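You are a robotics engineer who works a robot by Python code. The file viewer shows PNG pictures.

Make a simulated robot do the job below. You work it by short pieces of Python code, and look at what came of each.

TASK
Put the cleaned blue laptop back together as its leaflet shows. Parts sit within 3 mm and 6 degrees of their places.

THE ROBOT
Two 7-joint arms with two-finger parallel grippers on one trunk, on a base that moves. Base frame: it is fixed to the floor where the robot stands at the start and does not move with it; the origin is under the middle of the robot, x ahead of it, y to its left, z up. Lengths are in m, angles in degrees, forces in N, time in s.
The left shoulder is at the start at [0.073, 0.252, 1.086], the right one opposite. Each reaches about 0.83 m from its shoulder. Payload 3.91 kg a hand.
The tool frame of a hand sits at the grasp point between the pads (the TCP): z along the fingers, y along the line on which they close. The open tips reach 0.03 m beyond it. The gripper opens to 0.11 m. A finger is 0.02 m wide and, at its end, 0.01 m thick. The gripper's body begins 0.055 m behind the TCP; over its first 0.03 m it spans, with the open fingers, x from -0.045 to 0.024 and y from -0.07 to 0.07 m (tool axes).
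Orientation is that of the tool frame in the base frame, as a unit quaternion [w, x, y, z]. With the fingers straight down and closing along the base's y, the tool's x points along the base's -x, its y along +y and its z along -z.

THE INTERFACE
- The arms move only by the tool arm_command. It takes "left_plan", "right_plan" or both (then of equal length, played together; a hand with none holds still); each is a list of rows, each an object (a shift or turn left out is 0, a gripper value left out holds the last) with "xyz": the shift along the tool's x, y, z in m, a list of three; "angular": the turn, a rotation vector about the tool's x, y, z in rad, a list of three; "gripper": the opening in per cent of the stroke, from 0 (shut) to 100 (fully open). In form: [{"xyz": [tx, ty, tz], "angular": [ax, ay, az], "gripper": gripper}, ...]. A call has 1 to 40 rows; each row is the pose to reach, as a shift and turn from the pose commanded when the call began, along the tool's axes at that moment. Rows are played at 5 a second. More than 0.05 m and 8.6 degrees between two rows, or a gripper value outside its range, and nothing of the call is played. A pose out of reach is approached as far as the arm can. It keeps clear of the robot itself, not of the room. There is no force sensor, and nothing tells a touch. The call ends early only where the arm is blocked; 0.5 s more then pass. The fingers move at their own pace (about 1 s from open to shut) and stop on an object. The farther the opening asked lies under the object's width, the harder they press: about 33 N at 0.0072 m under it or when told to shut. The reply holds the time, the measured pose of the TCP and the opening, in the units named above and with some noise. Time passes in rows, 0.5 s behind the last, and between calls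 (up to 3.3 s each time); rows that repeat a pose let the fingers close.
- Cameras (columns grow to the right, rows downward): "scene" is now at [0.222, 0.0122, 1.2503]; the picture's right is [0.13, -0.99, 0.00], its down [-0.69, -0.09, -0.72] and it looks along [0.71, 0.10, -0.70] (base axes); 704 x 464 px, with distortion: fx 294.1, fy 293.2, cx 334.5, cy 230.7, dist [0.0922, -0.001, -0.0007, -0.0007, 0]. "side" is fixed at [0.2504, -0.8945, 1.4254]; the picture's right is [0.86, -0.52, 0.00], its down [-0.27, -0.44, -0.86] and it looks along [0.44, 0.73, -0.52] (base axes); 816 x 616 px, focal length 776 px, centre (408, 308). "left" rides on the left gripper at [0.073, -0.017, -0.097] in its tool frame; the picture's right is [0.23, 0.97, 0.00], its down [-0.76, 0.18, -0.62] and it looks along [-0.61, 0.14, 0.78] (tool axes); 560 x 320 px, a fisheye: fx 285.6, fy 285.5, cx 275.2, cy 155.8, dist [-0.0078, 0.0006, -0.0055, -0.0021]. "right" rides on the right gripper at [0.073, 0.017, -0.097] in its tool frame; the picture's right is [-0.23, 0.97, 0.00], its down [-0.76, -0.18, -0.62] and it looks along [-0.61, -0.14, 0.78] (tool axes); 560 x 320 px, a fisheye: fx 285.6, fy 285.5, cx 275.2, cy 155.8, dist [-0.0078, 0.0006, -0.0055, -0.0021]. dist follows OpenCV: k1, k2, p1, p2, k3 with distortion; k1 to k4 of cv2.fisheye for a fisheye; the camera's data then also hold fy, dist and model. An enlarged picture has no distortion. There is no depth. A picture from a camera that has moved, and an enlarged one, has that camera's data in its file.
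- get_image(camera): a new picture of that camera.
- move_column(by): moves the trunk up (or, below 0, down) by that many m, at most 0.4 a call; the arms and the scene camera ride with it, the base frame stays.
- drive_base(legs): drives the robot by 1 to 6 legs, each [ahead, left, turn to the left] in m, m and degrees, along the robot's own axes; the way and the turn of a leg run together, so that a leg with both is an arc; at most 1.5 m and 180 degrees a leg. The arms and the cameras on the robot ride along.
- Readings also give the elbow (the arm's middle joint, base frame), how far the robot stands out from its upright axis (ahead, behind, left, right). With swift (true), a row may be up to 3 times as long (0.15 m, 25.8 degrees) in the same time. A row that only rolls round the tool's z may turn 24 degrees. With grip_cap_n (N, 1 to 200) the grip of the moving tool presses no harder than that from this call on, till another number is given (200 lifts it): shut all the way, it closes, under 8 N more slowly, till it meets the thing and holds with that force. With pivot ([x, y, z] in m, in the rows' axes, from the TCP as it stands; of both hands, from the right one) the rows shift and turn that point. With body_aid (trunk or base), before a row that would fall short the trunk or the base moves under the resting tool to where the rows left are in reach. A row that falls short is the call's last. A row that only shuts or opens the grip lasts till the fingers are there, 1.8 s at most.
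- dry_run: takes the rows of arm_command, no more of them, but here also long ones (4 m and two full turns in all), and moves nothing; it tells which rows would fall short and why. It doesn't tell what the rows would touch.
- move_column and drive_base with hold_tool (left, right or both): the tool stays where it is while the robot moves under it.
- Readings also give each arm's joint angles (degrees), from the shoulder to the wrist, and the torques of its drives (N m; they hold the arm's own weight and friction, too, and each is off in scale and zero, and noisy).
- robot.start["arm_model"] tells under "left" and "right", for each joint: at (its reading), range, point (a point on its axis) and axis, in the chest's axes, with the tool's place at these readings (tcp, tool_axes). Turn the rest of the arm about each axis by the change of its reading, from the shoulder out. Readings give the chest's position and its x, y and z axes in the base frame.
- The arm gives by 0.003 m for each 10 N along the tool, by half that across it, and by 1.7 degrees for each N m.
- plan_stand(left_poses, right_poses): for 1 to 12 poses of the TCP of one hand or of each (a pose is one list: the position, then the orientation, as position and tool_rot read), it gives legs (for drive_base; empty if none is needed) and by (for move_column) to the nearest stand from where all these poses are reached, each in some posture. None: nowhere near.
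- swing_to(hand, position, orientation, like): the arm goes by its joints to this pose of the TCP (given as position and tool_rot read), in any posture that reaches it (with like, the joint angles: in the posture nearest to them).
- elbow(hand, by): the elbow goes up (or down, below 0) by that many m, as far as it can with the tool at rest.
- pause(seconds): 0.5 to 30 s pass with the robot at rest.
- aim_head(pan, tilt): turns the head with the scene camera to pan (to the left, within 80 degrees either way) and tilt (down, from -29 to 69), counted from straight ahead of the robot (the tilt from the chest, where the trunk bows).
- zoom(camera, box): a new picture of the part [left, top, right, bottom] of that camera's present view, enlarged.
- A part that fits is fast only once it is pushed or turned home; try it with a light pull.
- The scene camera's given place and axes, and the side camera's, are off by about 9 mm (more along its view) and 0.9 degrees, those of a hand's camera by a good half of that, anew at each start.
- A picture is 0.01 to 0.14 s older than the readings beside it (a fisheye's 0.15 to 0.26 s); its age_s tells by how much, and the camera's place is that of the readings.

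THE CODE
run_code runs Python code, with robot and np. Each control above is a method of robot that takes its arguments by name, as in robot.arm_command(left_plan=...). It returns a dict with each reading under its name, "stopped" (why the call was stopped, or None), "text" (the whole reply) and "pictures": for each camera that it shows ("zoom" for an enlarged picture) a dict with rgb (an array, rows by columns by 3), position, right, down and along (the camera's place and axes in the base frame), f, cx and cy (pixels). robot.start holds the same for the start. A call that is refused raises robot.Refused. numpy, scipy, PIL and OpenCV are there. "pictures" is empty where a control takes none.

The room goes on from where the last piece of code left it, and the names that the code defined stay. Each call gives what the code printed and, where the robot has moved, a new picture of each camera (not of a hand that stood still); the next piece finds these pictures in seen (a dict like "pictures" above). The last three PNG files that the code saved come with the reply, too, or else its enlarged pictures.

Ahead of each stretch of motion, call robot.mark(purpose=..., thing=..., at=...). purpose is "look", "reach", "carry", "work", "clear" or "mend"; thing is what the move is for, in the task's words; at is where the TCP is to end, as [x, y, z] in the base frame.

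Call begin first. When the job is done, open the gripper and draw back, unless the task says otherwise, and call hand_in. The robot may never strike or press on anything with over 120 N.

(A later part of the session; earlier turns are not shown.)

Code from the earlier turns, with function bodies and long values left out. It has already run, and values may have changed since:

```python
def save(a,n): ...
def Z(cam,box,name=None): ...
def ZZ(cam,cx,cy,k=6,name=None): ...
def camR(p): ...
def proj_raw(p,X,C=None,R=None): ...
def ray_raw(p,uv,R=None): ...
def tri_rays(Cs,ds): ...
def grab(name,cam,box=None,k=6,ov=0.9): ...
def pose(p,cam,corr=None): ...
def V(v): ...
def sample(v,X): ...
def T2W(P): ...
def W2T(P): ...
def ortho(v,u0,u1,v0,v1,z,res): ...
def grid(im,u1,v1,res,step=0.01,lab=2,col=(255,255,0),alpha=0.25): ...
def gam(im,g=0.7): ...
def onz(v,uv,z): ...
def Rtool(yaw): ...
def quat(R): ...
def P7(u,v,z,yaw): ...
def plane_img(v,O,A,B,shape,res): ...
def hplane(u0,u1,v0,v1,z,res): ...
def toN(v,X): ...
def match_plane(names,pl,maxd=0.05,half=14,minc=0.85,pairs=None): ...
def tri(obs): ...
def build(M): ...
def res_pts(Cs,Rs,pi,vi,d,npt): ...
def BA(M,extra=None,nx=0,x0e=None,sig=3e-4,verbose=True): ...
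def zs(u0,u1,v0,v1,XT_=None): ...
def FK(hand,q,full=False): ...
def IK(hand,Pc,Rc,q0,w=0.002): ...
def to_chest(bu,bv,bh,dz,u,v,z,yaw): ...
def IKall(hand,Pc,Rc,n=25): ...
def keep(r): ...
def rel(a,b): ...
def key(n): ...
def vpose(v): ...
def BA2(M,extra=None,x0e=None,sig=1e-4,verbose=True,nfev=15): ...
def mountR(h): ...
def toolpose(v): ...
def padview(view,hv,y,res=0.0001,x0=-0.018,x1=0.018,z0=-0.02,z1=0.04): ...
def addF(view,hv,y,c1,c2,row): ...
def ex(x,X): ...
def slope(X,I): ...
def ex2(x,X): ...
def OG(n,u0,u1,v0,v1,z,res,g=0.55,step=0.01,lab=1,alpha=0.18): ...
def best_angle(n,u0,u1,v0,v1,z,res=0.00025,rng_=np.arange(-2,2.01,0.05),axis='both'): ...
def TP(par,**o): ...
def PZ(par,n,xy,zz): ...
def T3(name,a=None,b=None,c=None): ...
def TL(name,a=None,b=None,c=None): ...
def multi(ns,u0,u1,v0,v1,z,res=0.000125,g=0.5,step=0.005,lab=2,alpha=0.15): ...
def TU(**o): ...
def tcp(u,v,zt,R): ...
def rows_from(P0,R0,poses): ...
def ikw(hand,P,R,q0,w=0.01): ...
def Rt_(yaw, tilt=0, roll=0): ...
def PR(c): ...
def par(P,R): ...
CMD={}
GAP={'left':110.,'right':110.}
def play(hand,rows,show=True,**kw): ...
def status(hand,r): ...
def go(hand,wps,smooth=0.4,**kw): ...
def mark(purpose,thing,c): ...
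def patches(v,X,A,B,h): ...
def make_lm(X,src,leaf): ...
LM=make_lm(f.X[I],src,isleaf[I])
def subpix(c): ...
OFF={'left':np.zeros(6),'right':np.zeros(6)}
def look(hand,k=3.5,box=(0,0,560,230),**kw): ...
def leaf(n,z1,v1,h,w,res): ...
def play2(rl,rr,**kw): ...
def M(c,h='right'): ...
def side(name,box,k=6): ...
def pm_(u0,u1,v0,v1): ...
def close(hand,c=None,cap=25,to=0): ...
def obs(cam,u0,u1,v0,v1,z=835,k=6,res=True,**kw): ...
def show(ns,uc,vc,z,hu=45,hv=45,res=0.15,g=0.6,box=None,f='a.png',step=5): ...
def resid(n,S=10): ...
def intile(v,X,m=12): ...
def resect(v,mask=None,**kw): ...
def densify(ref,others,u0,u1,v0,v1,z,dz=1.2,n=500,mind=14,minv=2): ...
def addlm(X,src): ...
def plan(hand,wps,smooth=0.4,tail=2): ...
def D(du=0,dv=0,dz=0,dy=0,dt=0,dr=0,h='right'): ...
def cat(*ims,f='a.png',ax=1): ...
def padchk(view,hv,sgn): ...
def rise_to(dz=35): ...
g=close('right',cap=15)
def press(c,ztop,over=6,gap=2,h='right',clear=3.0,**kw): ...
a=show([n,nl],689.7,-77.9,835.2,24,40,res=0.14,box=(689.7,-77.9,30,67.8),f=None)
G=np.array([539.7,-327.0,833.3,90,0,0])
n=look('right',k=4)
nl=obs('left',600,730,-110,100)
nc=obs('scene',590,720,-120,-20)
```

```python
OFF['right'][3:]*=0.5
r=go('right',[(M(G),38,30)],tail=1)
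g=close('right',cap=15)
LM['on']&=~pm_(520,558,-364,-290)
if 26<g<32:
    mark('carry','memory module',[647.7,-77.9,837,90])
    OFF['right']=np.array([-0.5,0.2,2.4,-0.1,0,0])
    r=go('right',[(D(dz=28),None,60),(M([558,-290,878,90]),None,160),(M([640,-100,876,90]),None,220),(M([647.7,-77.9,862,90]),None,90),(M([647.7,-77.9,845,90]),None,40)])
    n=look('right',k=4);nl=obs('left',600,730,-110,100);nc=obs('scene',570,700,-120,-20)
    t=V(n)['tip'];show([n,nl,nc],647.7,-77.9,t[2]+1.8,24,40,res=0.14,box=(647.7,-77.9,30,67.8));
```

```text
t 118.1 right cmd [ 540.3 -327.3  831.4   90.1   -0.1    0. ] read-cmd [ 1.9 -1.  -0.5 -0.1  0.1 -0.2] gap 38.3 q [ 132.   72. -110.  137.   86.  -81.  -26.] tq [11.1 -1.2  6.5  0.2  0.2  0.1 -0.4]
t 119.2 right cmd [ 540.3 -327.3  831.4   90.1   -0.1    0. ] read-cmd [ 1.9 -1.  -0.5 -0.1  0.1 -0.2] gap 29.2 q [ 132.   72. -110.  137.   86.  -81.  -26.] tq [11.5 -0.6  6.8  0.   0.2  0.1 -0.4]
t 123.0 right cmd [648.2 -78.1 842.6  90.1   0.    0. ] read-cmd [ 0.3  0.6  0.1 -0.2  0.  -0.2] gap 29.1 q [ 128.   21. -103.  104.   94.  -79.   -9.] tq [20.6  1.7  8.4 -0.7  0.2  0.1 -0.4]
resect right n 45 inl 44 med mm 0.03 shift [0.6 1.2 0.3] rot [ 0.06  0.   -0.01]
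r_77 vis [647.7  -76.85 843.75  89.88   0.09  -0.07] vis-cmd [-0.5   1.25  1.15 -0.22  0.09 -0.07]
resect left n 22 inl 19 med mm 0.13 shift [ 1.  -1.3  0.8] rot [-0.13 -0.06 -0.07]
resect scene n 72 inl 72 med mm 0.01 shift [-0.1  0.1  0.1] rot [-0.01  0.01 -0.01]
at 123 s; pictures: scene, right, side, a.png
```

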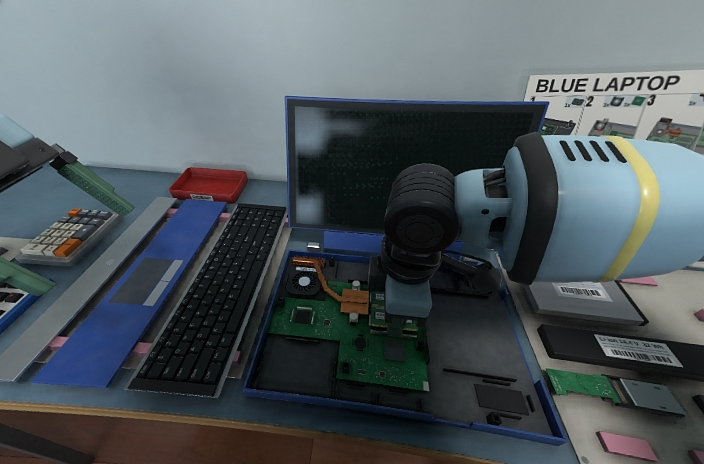

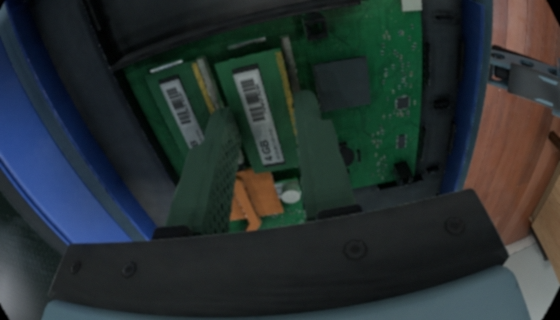

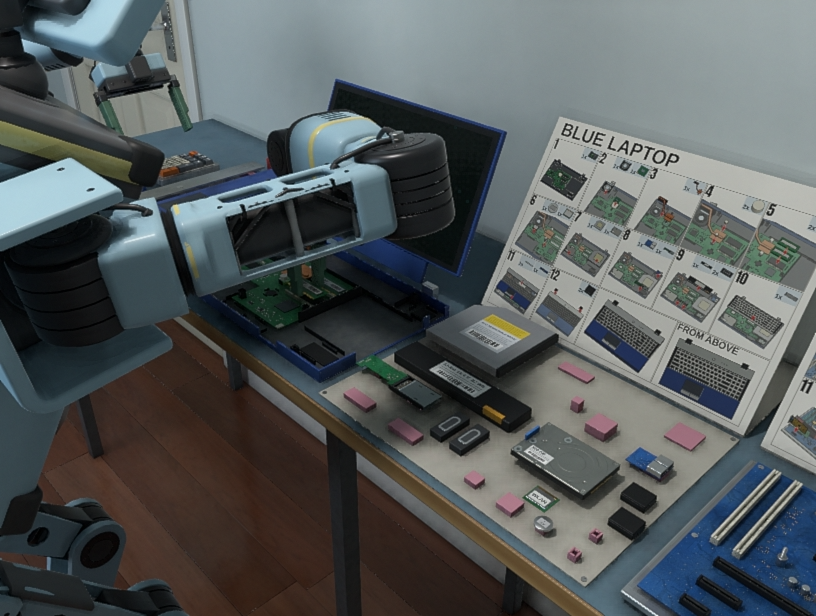

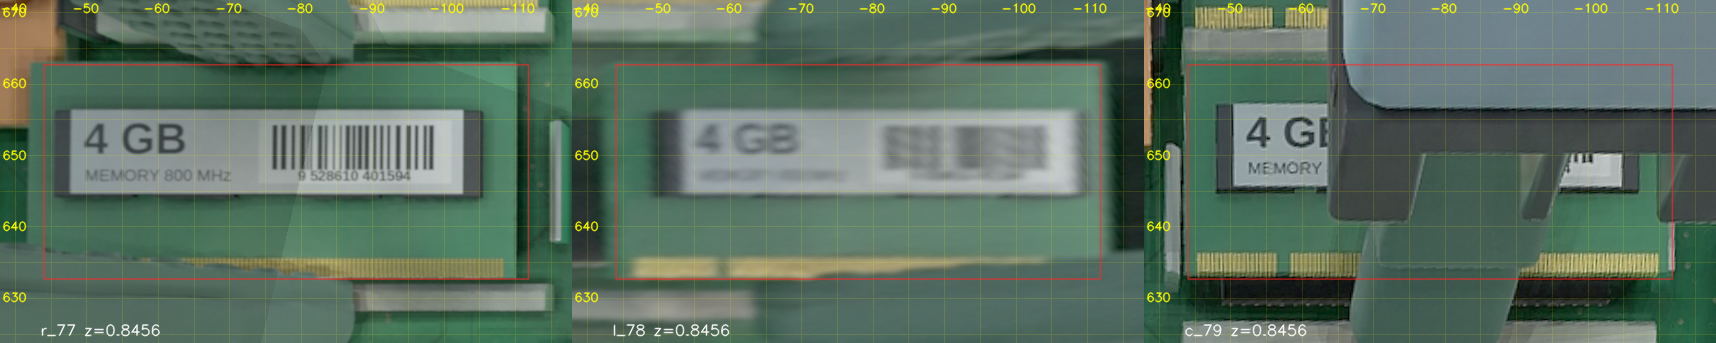

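```python
r=go('right',[(D(-0.3,-0.7,-7.4,0.1),None,20)],tail=1)
mark('clear','memory module',D(dz=5))
r=play('right',np.array([np.r_[CMD['right'],36]]),show=False)
nl=obs('left',600,730,-110,100);nc=obs('scene',570,700,-120,-20)
a=show([nl,nc],647.7,-77.9,835.2,20,40,res=0.18,box=(647.7,-77.9,30,67.8),f=None)
OFF['right']=np.array([-0.5,0.6,1.9,0,0,0])
mark('work','memory module',[649,-77.9,836.5,90])
r=press([649,-77.9,0,90],837.0)
nl=obs('left',600,730,-110,100);nc=obs('scene',570,700,-120,-20)
a=cat(a,show([nl,nc],647.7,-77.9,835.2,20,40,res=0.18,box=(647.7,-77.9,30,67.8),f=None),f=None)
b=show(['scene1','left1','side1'],611.5,-29.5,832.5,18,18,res=0.1,f=None)
b=cat(b,show(['r_56','side0'],539.9,-617.2,836.2,18,18,res=0.1,f=None,g=0.9),f=None)
c=show(['scene1','left1','side1'],642,63,832.4,24,24,res=0.135,f=None)
c=cat(c,show(['r_56','side0'],574.2,-588.5,826.2,24,24,res=0.135,f=None,g=0.9),f=None)
cat(a,b,c,ax=0);
```

```text
t 124.5 right cmd [647.9 -78.8 835.2  90.2   0.    0. ] read-cmd [-0.6  0.1 -0.6 -0.2 -0.  -0. ] gap 29.1 q [ 127.   21. -103.  104.   93.  -78.   -8.] tq [20.8  1.7  8.4 -0.5  0.3  0.2 -0.3]
resect left n 20 inl 18 med mm 0.1 shift [ 0.5 -1.7  1. ] rot [-0.09 -0.07 -0.01]
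resect scene n 72 inl 72 med mm 0.01 shift [0.1 0.1 0.1] rot [-0.01  0.02 -0.01]
t 127.4 right cmd [649.5 -78.5 829.5  90.    0.    0. ] read-cmd [ 0.3  0.8  5.5  0.2 -0.   0.2] gap 0.0 q [ 127.   21. -104.  104.   93.  -78.   -9.] tq [15.7  0.5  4.5 -0.6  0.2  0.6 -0.3]
resect left n 20 inl 18 med mm 0.11 shift [-0.  -1.2  0.2] rot [-0.07 -0.    0.02]
resect scene n 71 inl 71 med mm 0.01 shift [-0.   0.1  0.2] rot [-0.01  0.02 -0.01]
at 127 s; pictures: scene, right, side, a.png
```

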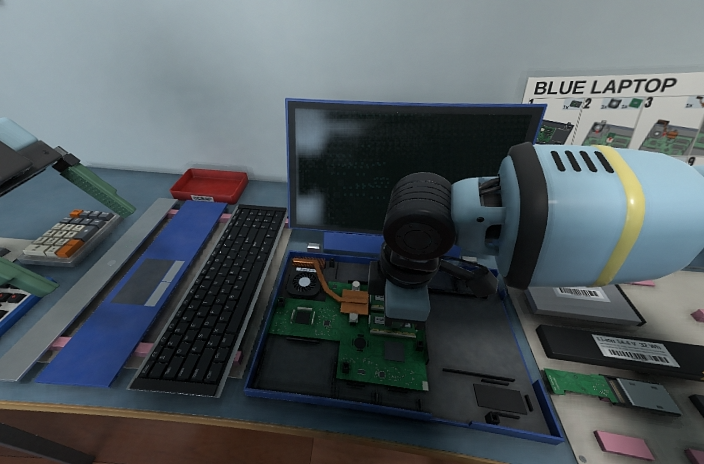

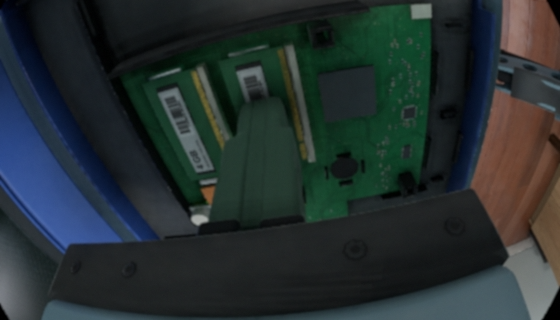

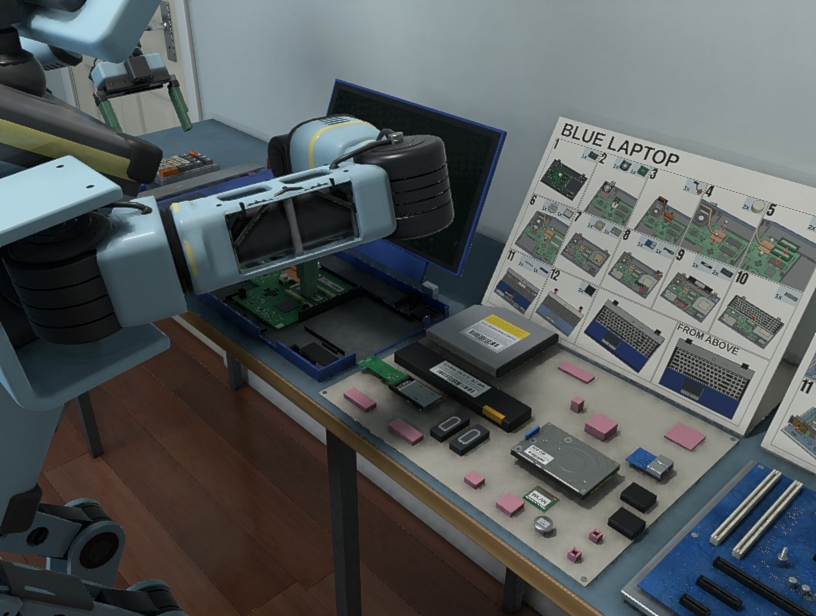

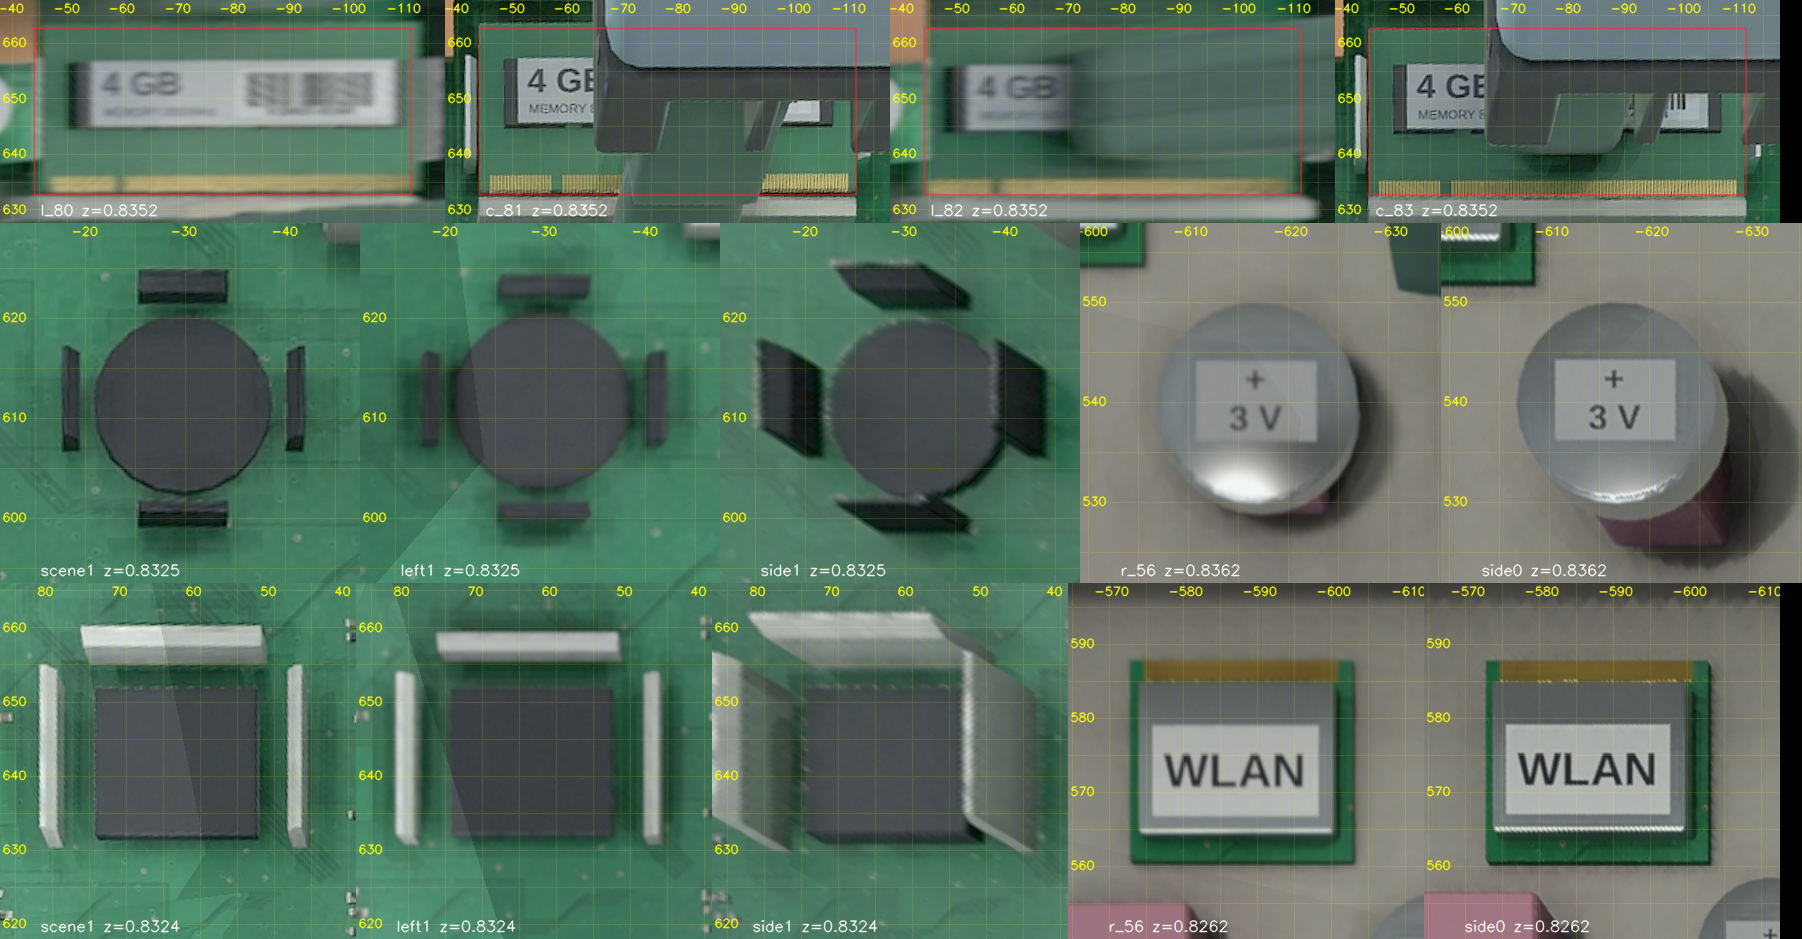

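```python
OFF['right']=np.array([-0.3,0.5,1.9,0,0,0])
G=np.array([540.0,-616.8,833.9,0,0,0])
mark('reach','coin cell',G)
r=go('right',[(M([649,-80,868,90]),8,80),(M([620,-200,882,65]),20,200),(M([547,-590,880,4]),30,220),(M([540,-616.8,862,0]),30,100),(M([540,-616.8,844,0]),30,40)])
n=look('right',k=4);nl=obs('left',600,730,-110,100);nc=obs('scene',600,710,-120,-20)
cat(show([n],555,-605,836.2,32,32,res=0.15,box=(540,-616.8,20,20),g=0.9,f=None),show([nl,nc],668,-77.9,834.9,40,40,res=0.19,box=[(647.7,-77.9,30,67.8),(689.7,-77.9,30,67.8)],f=None));
```

```text
t 132.1 right cmd [ 540.3 -617.3  842.1    0.     0.     0. ] read-cmd [ 1.  -0.8 -0.5 -0.  -0.  -0. ] gap 29.9 q [ 135.   99. -106.  103.   87.  -88.    4.] tq [ 6.2 -3.2  8.7  0.1  0.2  0.1 -0.3]
resect right n 146 inl 145 med mm 0.07 shift [-0.2  0.   0.9] rot [-0.06 -0.06 -0.06]
r_84 vis [ 539.28 -617.31  843.69    0.04    0.05   -0.  ] vis-cmd [-1.02 -0.01  1.59  0.04  0.05 -0.  ]
too few matches 2
resect scene n 54 inl 54 med mm 0.02 shift [0.  0.1 0.1] rot [-0.    0.02 -0.  ]
at 132 s; pictures: scene, right, side, a.png
```

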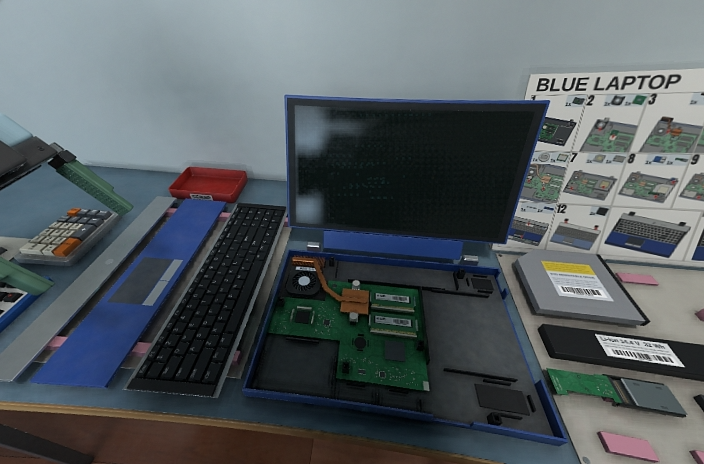

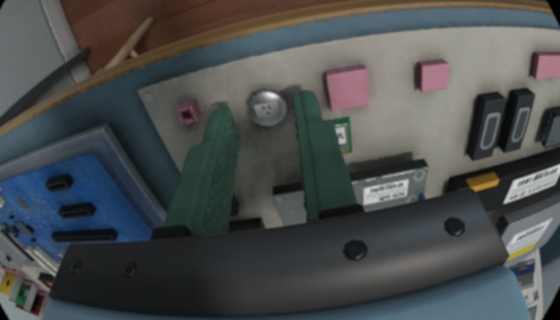

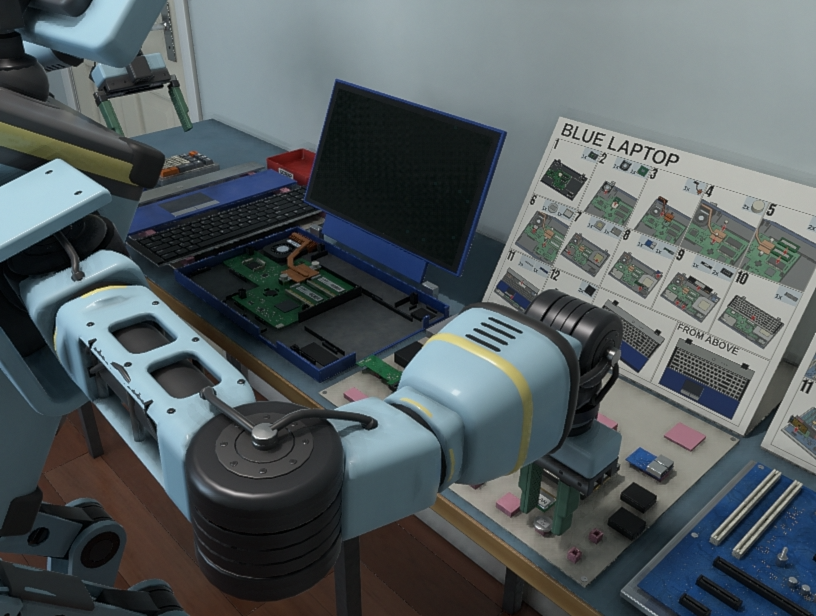

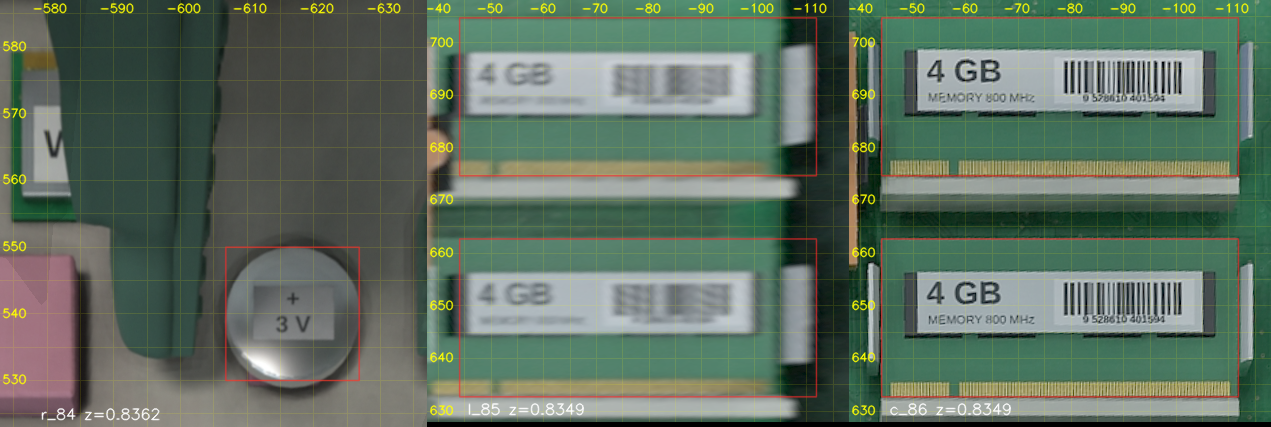

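```python
_obs=obs
def obs(cam,*a,**kw):
    if cam=='left': kw.setdefault('S',40)
    return _obs(cam,*a,**kw)
OFF['right'][3:]*=0.5
r=go('right',[(M(G),28,30)],tail=1)
g=close('right',cap=15)
LM['on']&=~pm_(525,555,-632,-603)
if 16<g<22:
    mark('carry','coin cell',[611.8,-29.9,835,0])
    OFF['right']=np.array([-0.6,0.9,2.0,0,0,0])
    r=go('right',[(D(dz=28),None,60),(M([548,-570,880,0]),None,160),(M([606,-65,878,0]),None,230),(M([611.8,-29.9,860,0]),None,90),(M([611.8,-29.9,843,0]),None,40)])
    n=look('right',k=4);nl=obs('left',580,680,-60,100);ns=obs('side',595,630,-45,-15,z=845)
    t=V(n)['tip'];show([n,nl,ns],611.8,-29.9,t[2]+2.4,18,18,res=0.09,box=(611.8,-29.9,20,20));
```

```text
t 133.4 right cmd [ 541.  -616.8  832.3   -0.    -0.     0. ] read-cmd [ 1.3 -1.  -0.9 -0.   0.  -0. ] gap 28.1 q [ 134.   98. -107.  103.   87.  -87.    4.] tq [ 6.5 -2.1  8.9  0.1  0.2  0.1 -0.3]
t 134.5 right cmd [ 541.  -616.8  832.3   -0.    -0.     0. ] read-cmd [ 1.3 -1.  -0.9 -0.   0.  -0. ] gap 19.0 q [ 134.   98. -107.  103.   87.  -87.    4.] tq [ 6.4 -2.7  8.8 -0.1  0.3  0.1 -0.3]
t 139.4 right cmd [612.4 -30.8 841.    0.    0.    0. ] read-cmd [ 1.8 -0.1 -0.4 -0.  -0.  -0. ] gap 18.9 q [ 130.   14. -104.  106.   95.  -76.   90.] tq [19.6  1.5  8.5 -1.1  0.2  0.2 -0.4]
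resect right n 172 inl 164 med mm 0.04 shift [-0.7  1.   0.8] rot [ 0.06 -0.06 -0.07]
r_87 vis [611.49 -29.6  843.48   0.02   0.09  -0.  ] vis-cmd [-0.91  1.2   2.48  0.02  0.09 -0.  ]
resect left n 23 inl 19 med mm 0.11 shift [-0.5 -1.5  1.7] rot [-0.07 -0.03 -0.03]
at 139 s; pictures: scene, right, side, a.png
```

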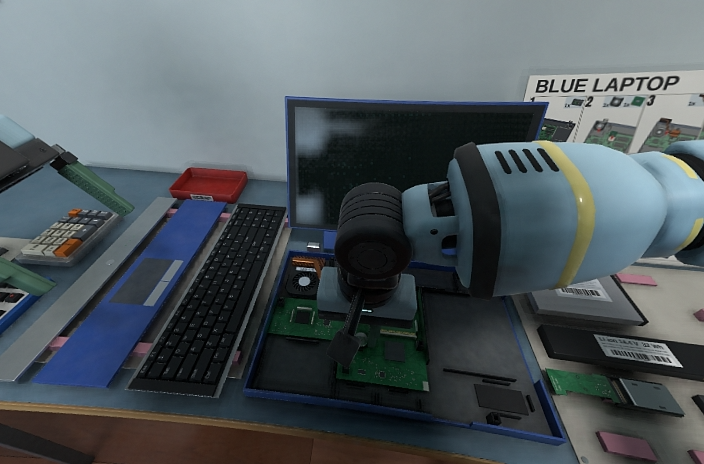

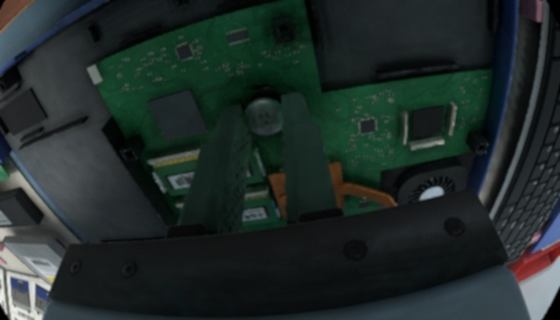

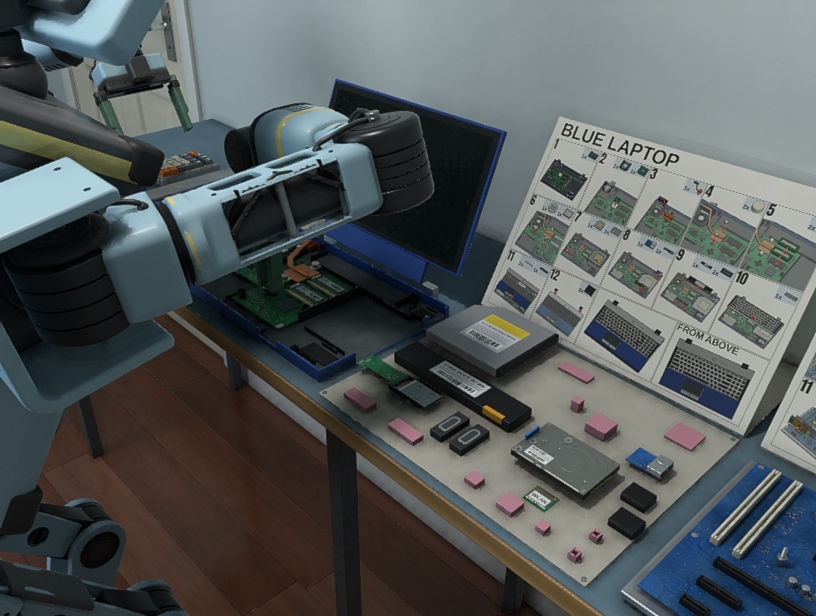

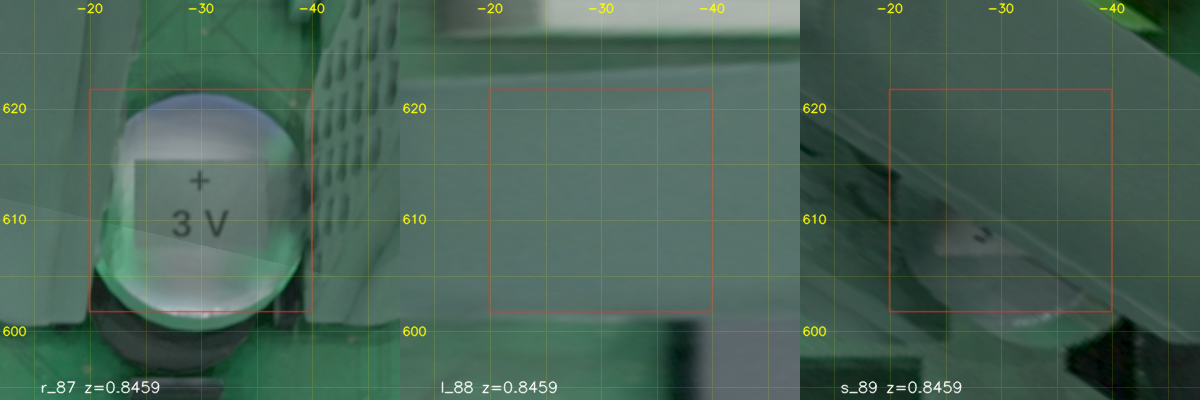

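```python
r=go('right',[(D(0.2,0,-8.1),None,20)],tail=1)
mark('clear','coin cell',D(dz=5))
r=play('right',np.array([np.r_[CMD['right'],26]]),show=False)
n0=look('right',k=4,box=(140,0,420,200))
OFF['right']=np.array([-0.8,1.1,2.2,0,0,0])
mark('work','coin cell',[611.8,-29.9,835.2,0])
r=press([611.8,-29.9,0,0],835.8)
n1=look('right',k=4,box=(140,0,420,200))
OFF['right']=np.array([-0.7,0.1,1.7,0,0,0])
G=np.array([574.2,-588.5,825.6,0,0,0])
mark('reach','WLAN card',G)
r=go('right',[(M([611.8,-32,868,0]),8,80),(M([600,-200,882,0]),20,200),(M([574,-565,880,0]),40,220),(M([574.2,-588.5,862,0]),40,100),(M([574.2,-588.5,837,0]),40,40)])
n=look('right',k=4);nl=obs('left',580,680,-60,100);nc=obs('scene',570,660,-70,20)
cat(show([n0,nl,nc],611.8,-29.9,835.2,18,18,res=0.1,box=(611.8,-29.9,20,20),f=None),show([n],574.2,-588.5,826.2,24,32,res=0.135,box=(574.2,-588.5,27,30),g=0.9,f=None));
```

```text
t 141.0 right cmd [612.6 -30.8 832.9   0.    0.    0. ] read-cmd [ 0.8 -0.2 -0.1 -0.  -0.  -0. ] gap 18.9 q [ 129.   14. -105.  106.   94.  -76.   90.] tq [19.6  1.1  8.3 -0.8  0.2  0.1 -0.3]
resect right n 87 inl 86 med mm 0.02 shift [-1.2  1.2  0.4] rot [-0.06  0.01 -0.02]
r_90 vis [612.16 -30.06 834.72   0.     0.02  -0.03] vis-cmd [-0.44  0.74  1.82  0.    0.02 -0.03]
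t 144.1 right cmd [612.6 -31.  828.    0.    0.    0. ] read-cmd [ 1.1  1.4  5.8  0.1  0.1 -0.2] gap 0.0 q [ 129.   14. -104.  106.   94.  -76.   90.] tq [13.4  1.4  3.1 -0.3  0.3  0.2 -0.3]
resect right n 94 inl 93 med mm 0.02 shift [-0.8  1.9  0.8] rot [-0.01  0.    0.01]
r_91 vis [612.02 -29.62 835.39  -0.01   0.21  -0.11] vis-cmd [-0.58  1.38  7.39 -0.01  0.21 -0.11]
t 149.0 right cmd [ 574.9 -588.6  835.3    0.     0.     0. ] read-cmd [ 0.3  0.1 -0.6  0.1  0.1 -0.1] gap 39.5 q [ 130.   92. -105.  102.   88.  -85.    9.] tq [ 8.5 -1.8  8.7 -0.2  0.3  0.1 -0.4]
resect right n 157 inl 154 med mm 0.06 shift [-0.4  0.3  1.7] rot [-0.06  0.04  0.  ]
r_92 vis [ 573.75 -588.4   837.39    0.2     0.26    0.04] vis-cmd [-1.15  0.2   2.09  0.2   0.26  0.04]
resect left n 23 inl 22 med mm 0.08 shift [-0.4 -1.3  1.9] rot [-0.09 -0.03 -0.03]
resect scene n 96 inl 96 med mm 0.01 shift [-0.   0.1  0.1] rot [-0.01  0.01  0.  ]
at 149 s; pictures: scene, right, side, a.png
```

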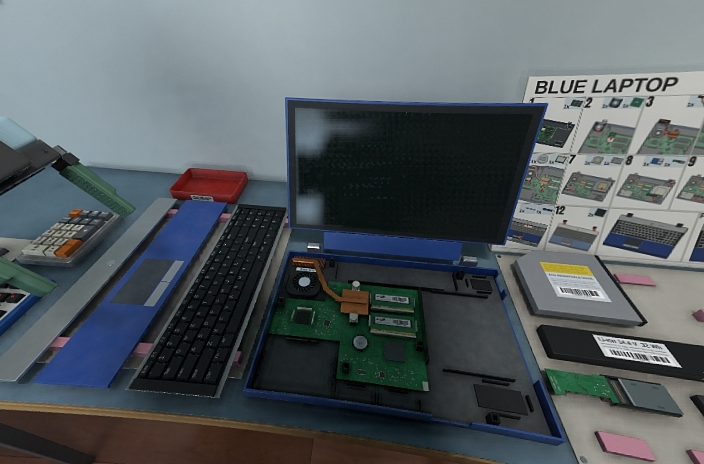

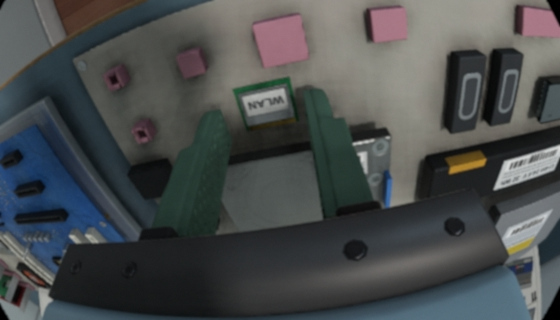

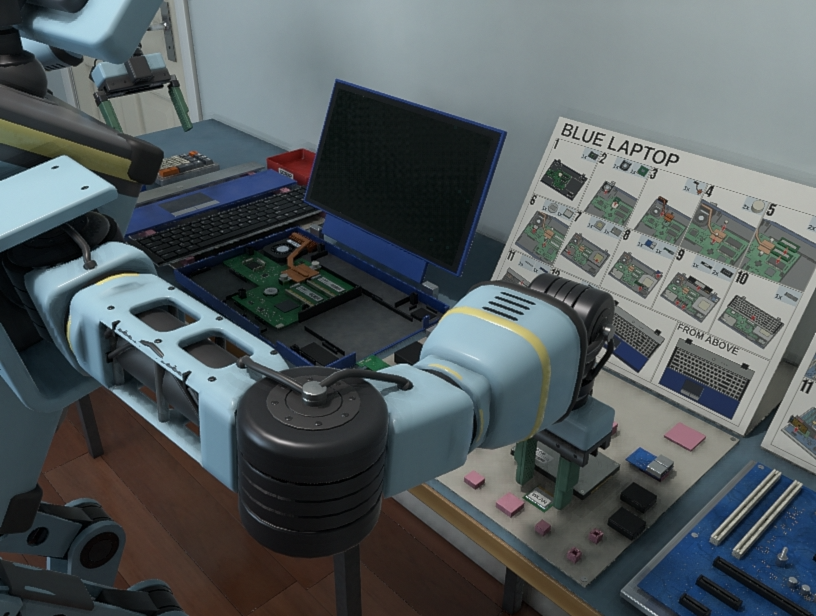

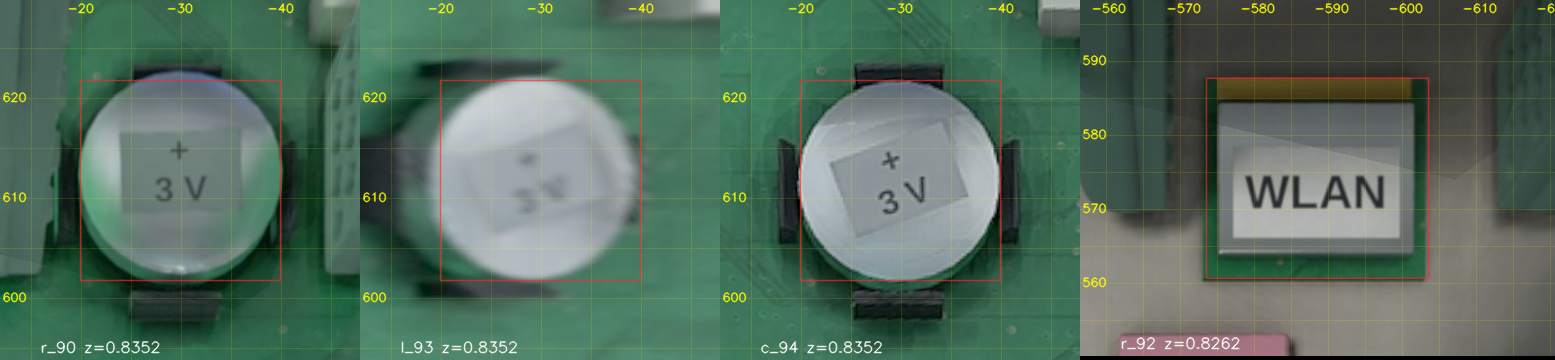

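```python
OFF['right'][3:]=[0.15,0.2,0]
G=np.array([574.2,-588.3,825.3,0,0,0])
r=go('right',[(M(G),38,25)],tail=1)
g=close('right',cap=15)
LM['on']&=~pm_(556,592,-607,-570)
if 23<g<32:
    mark('carry','WLAN card',[642,63,837,0])
    r=go('right',[(D(dz=10),None,25)],tail=1)
    n=look('right',k=4);ns=obs('side',555,595,-610,-570)
    t=V(n)['tip'];cat(show([n,ns],574.2,-588.5,t[2]+0.5,24,24,res=0.11,box=(574.2,-588.5,27,30),g=0.9,f=None),V(ns)['tiles'][0]['rgb'][100:550,200:650]);
```

```text
t 150.8 right cmd [ 575.4 -588.5  823.2   -0.2   -0.2    0. ] read-cmd [-0.1  0.1  0.4 -0.1  0.1 -0.1] gap 38.5 q [ 129.   92. -106.  102.   88.  -83.   10.] tq [ 7.7 -0.8  7.8 -0.3  0.   0.1 -0.4]
t 151.8 right cmd [ 575.4 -588.5  823.2   -0.2   -0.2    0. ] read-cmd [-0.2  0.4  0.4 -0.1  0.1 -0. ] gap 29.7 q [ 129.   92. -106.  102.   88.  -83.   10.] tq [ 7.3 -0.8  7.6  0.1  0.3  0.1 -0.3]
t 153.1 right cmd [ 575.4 -588.5  833.2   -0.2   -0.2    0. ] read-cmd [-0.5  0.4 -0.1 -0.1  0.1 -0. ] gap 29.2 q [ 130.   92. -105.  102.   88.  -84.   10.] tq [ 8.3 -1.5  8.5 -0.2  0.2  0.1 -0.4]
resect right n 151 inl 150 med mm 0.06 shift [-0.   0.7 -0.1] rot [ 0.07 -0.02  0.04]
r_95 vis [ 574.22 -587.83  834.65   -0.26    0.07    0.  ] vis-cmd [-1.13  0.66  1.44 -0.11  0.27  0.  ]
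at 153 s; pictures: scene, right, side, a.png
```

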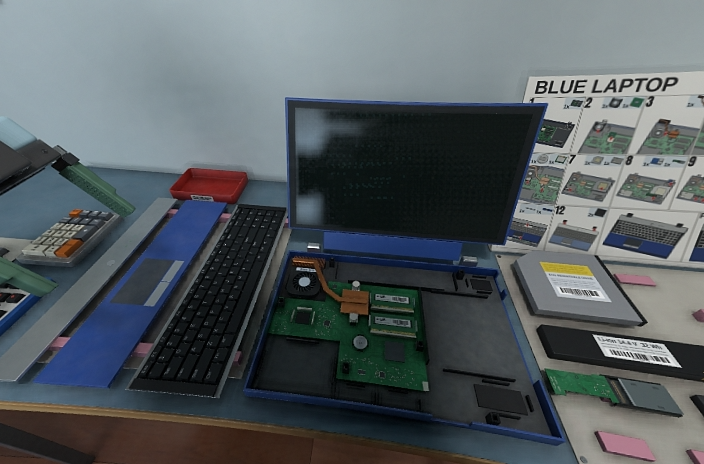

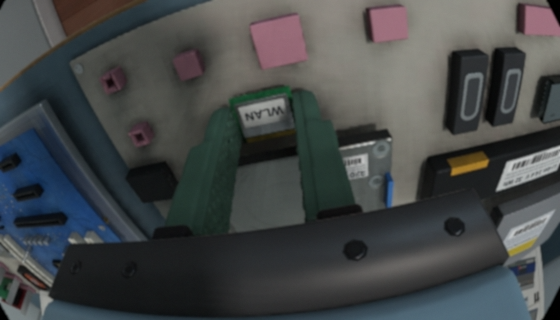

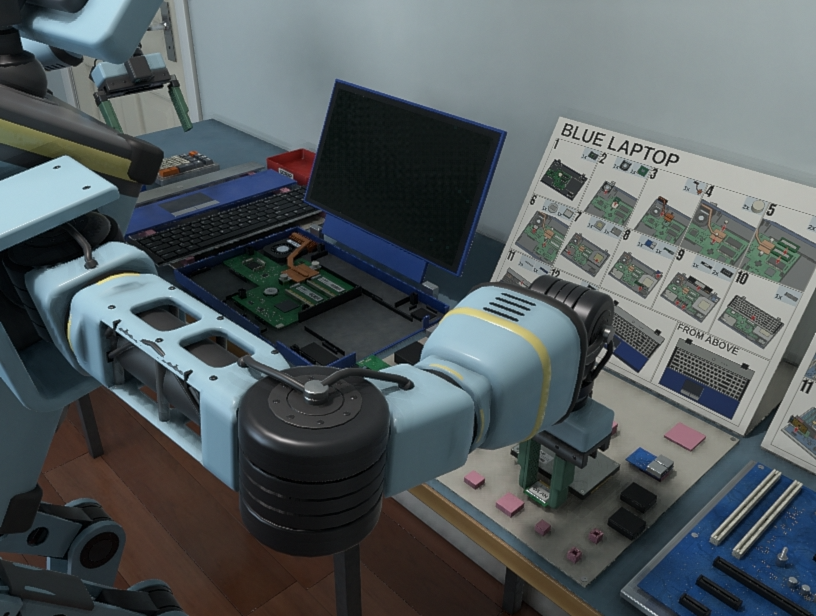

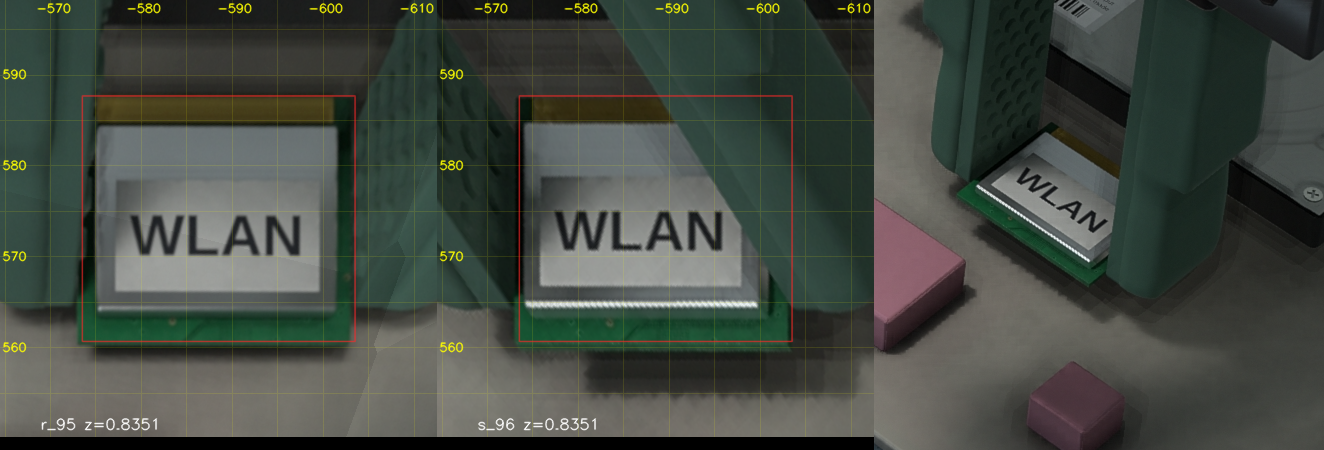

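```python
OFF['right']=np.array([-0.6,1.0,2.1,0,0,0])
r=go('right',[(M([574,-588,868,0]),None,60),(M([580,-530,882,0]),None,140),(M([638,30,880,0]),None,200),(M([642,63,862,0]),None,80),(M([642,63,845,0]),None,40)])
n=look('right',k=4);nl=obs('left',580,680,-60,100);nc=obs('scene',590,680,20,100)
t=V(n)['tip'];show([n,nl,nc],642,63,t[2]+0.5,22,22,res=0.11,box=(642,63,27,30),g=0.7);
```

```text
t 159.0 right cmd [642.6  62.  842.9   0.    0.    0. ] read-cmd [ 0.8 -0.7  0.3 -0.3 -0.1 -0. ] gap 29.2 q [124.  -2. -98.  85.  94. -82.  85.] tq [20.9  2.   8.7 -0.6  0.2  0.2 -0.4]
resect right n 116 inl 111 med mm 0.04 shift [-0.8  2.8 -0.1] rot [-0.01 -0.14 -0.07]
r_97 vis [641.7   62.94 845.09  -0.27   0.06   0.01] vis-cmd [-0.9   0.94  2.19 -0.27  0.06  0.01]
resect left n 19 inl 16 med mm 0.08 shift [-0.3 -1.4  1.6] rot [-0.1  -0.01 -0.03]
resect scene n 80 inl 80 med mm 0.02 shift [0.1 0.1 0.1] rot [0.   0.01 0.  ]
at 159 s; pictures: scene, right, side, a.png
```

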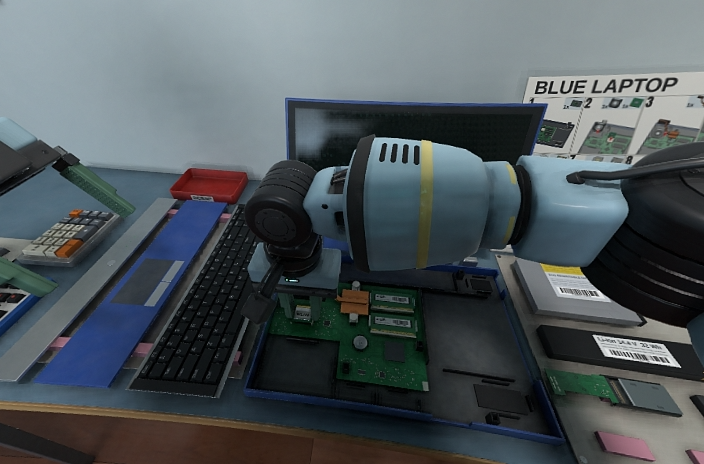

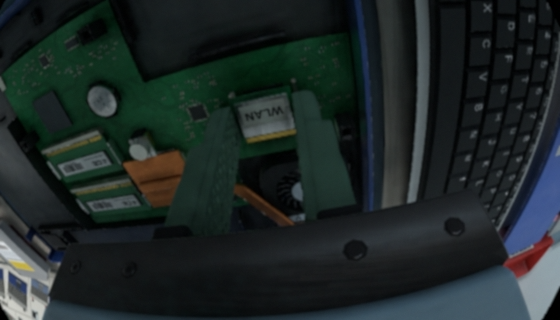

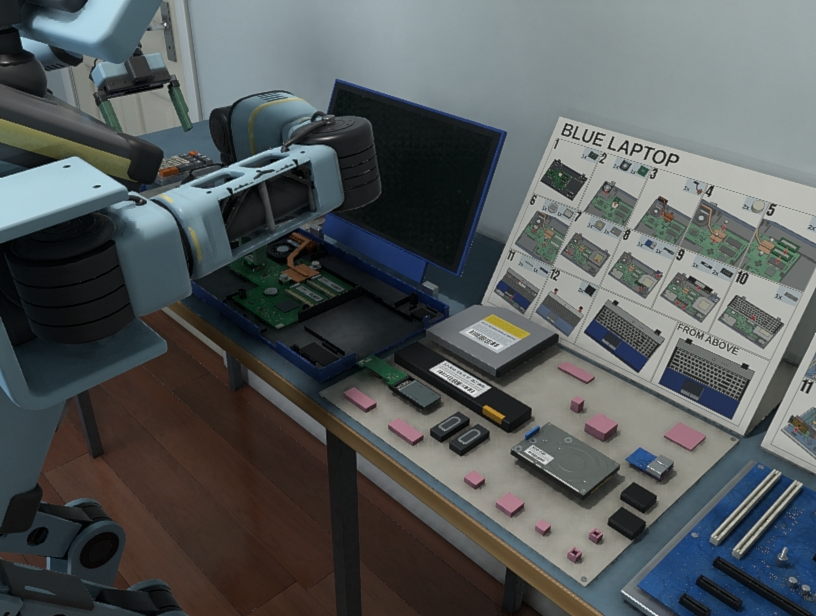

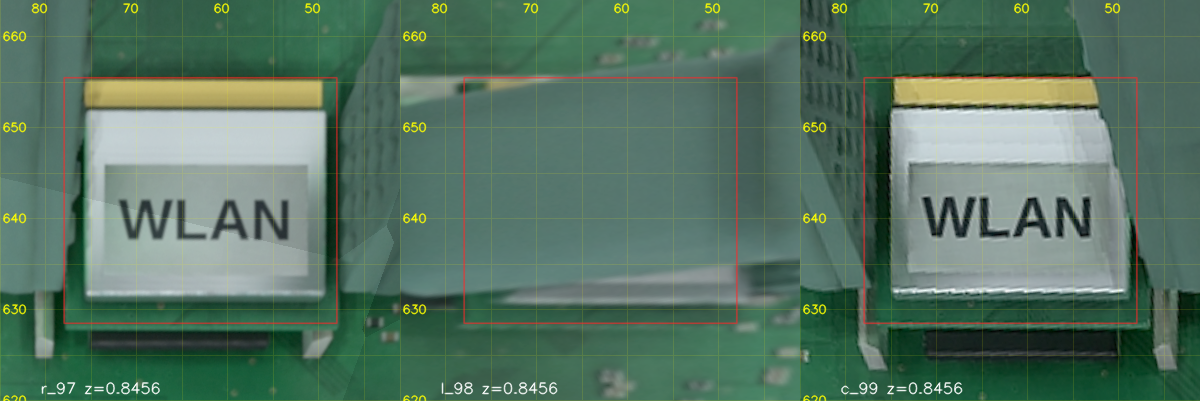

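```python
r=go('right',[(D(0.2,0.7,-7.9,0.2),None,15)])
n=look('right',k=4,box=(140,0,420,200));nc=obs('scene',590,680,20,100)
t=V(n)['tip'];show([n,nc],642,63,t[2]+0.5,22,22,res=0.11,box=(642,63,27,30),g=0.7);
```

```text
t 160.5 right cmd [642.8  62.7 835.    0.2   0.    0. ] read-cmd [ 1.7  0.3  0.4  0.1 -0.  -0. ] gap 29.2 q [123.  -2. -99.  84.  94. -81.  85.] tq [21.   1.2  8.4 -0.8  0.3  0.1 -0.3]
resect right n 57 inl 56 med mm 0.03 shift [-1.4  0.7  1.3] rot [-0.   -0.03 -0.01]
r_100 vis [642.67  63.57 836.58   0.24  -0.08   0.07] vis-cmd [-0.13  0.87  1.58  0.04 -0.08  0.07]
resect scene n 74 inl 74 med mm 0.02 shift [ 0.1 -0.2  0. ] rot [0.02 0.02 0.01]
at 161 s; pictures: scene, right, side, a.png
```

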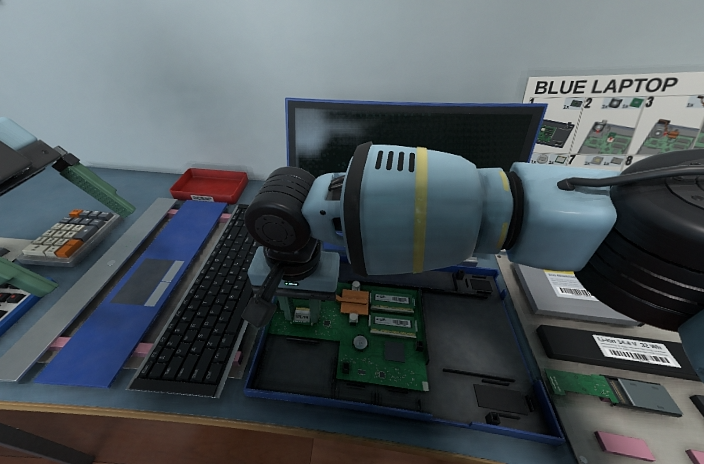

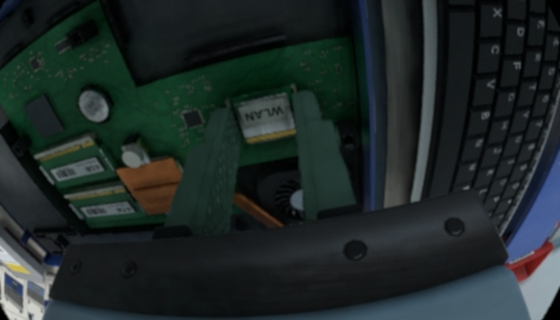

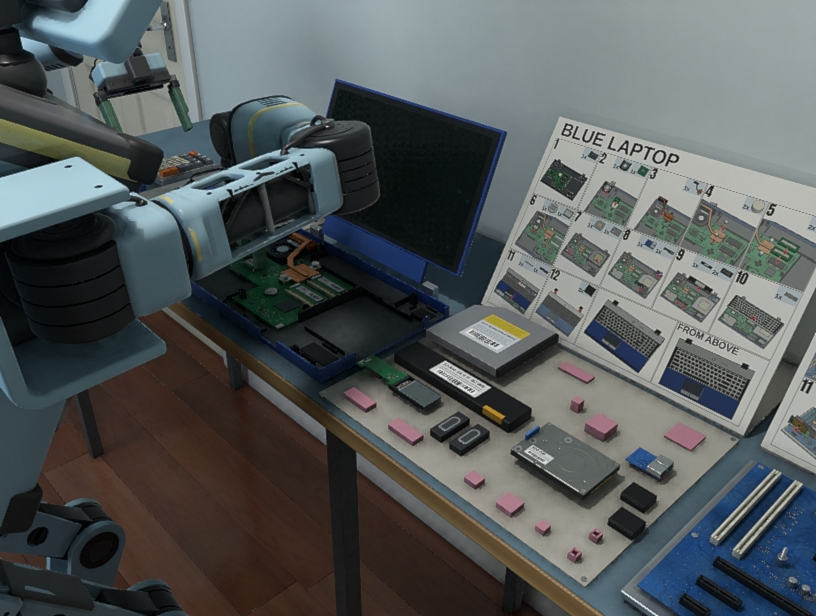

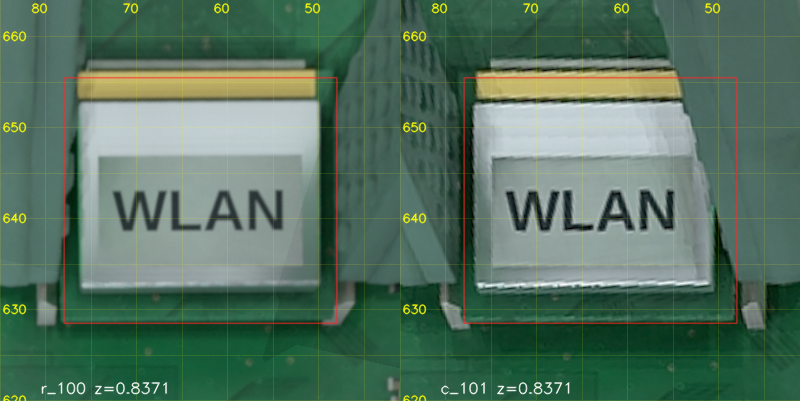

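```python
mark('clear','WLAN card',D(dz=5))
c=D(-0.6,-0.3,0.1,-0.2)
r=play('right',np.array([np.r_[c,0],np.r_[c,36]]),show=False)
nl=obs('left',580,680,-60,100);nc=obs('scene',590,680,20,100)
a=show([nc,nl],642,63,833.5,22,22,res=0.11,box=(642,63,27,30),g=0.7,f=None)
cat(a);
```

```text
resect left n 15 inl 14 med mm 0.06 shift [-0.2 -1.4  1.7] rot [-0.08 -0.04 -0.06]
resect scene n 69 inl 69 med mm 0.02 shift [ 0.1 -0.1  0.1] rot [ 0.01  0.02 -0.  ]
at 161 s; pictures: scene, right, side, a.png
```

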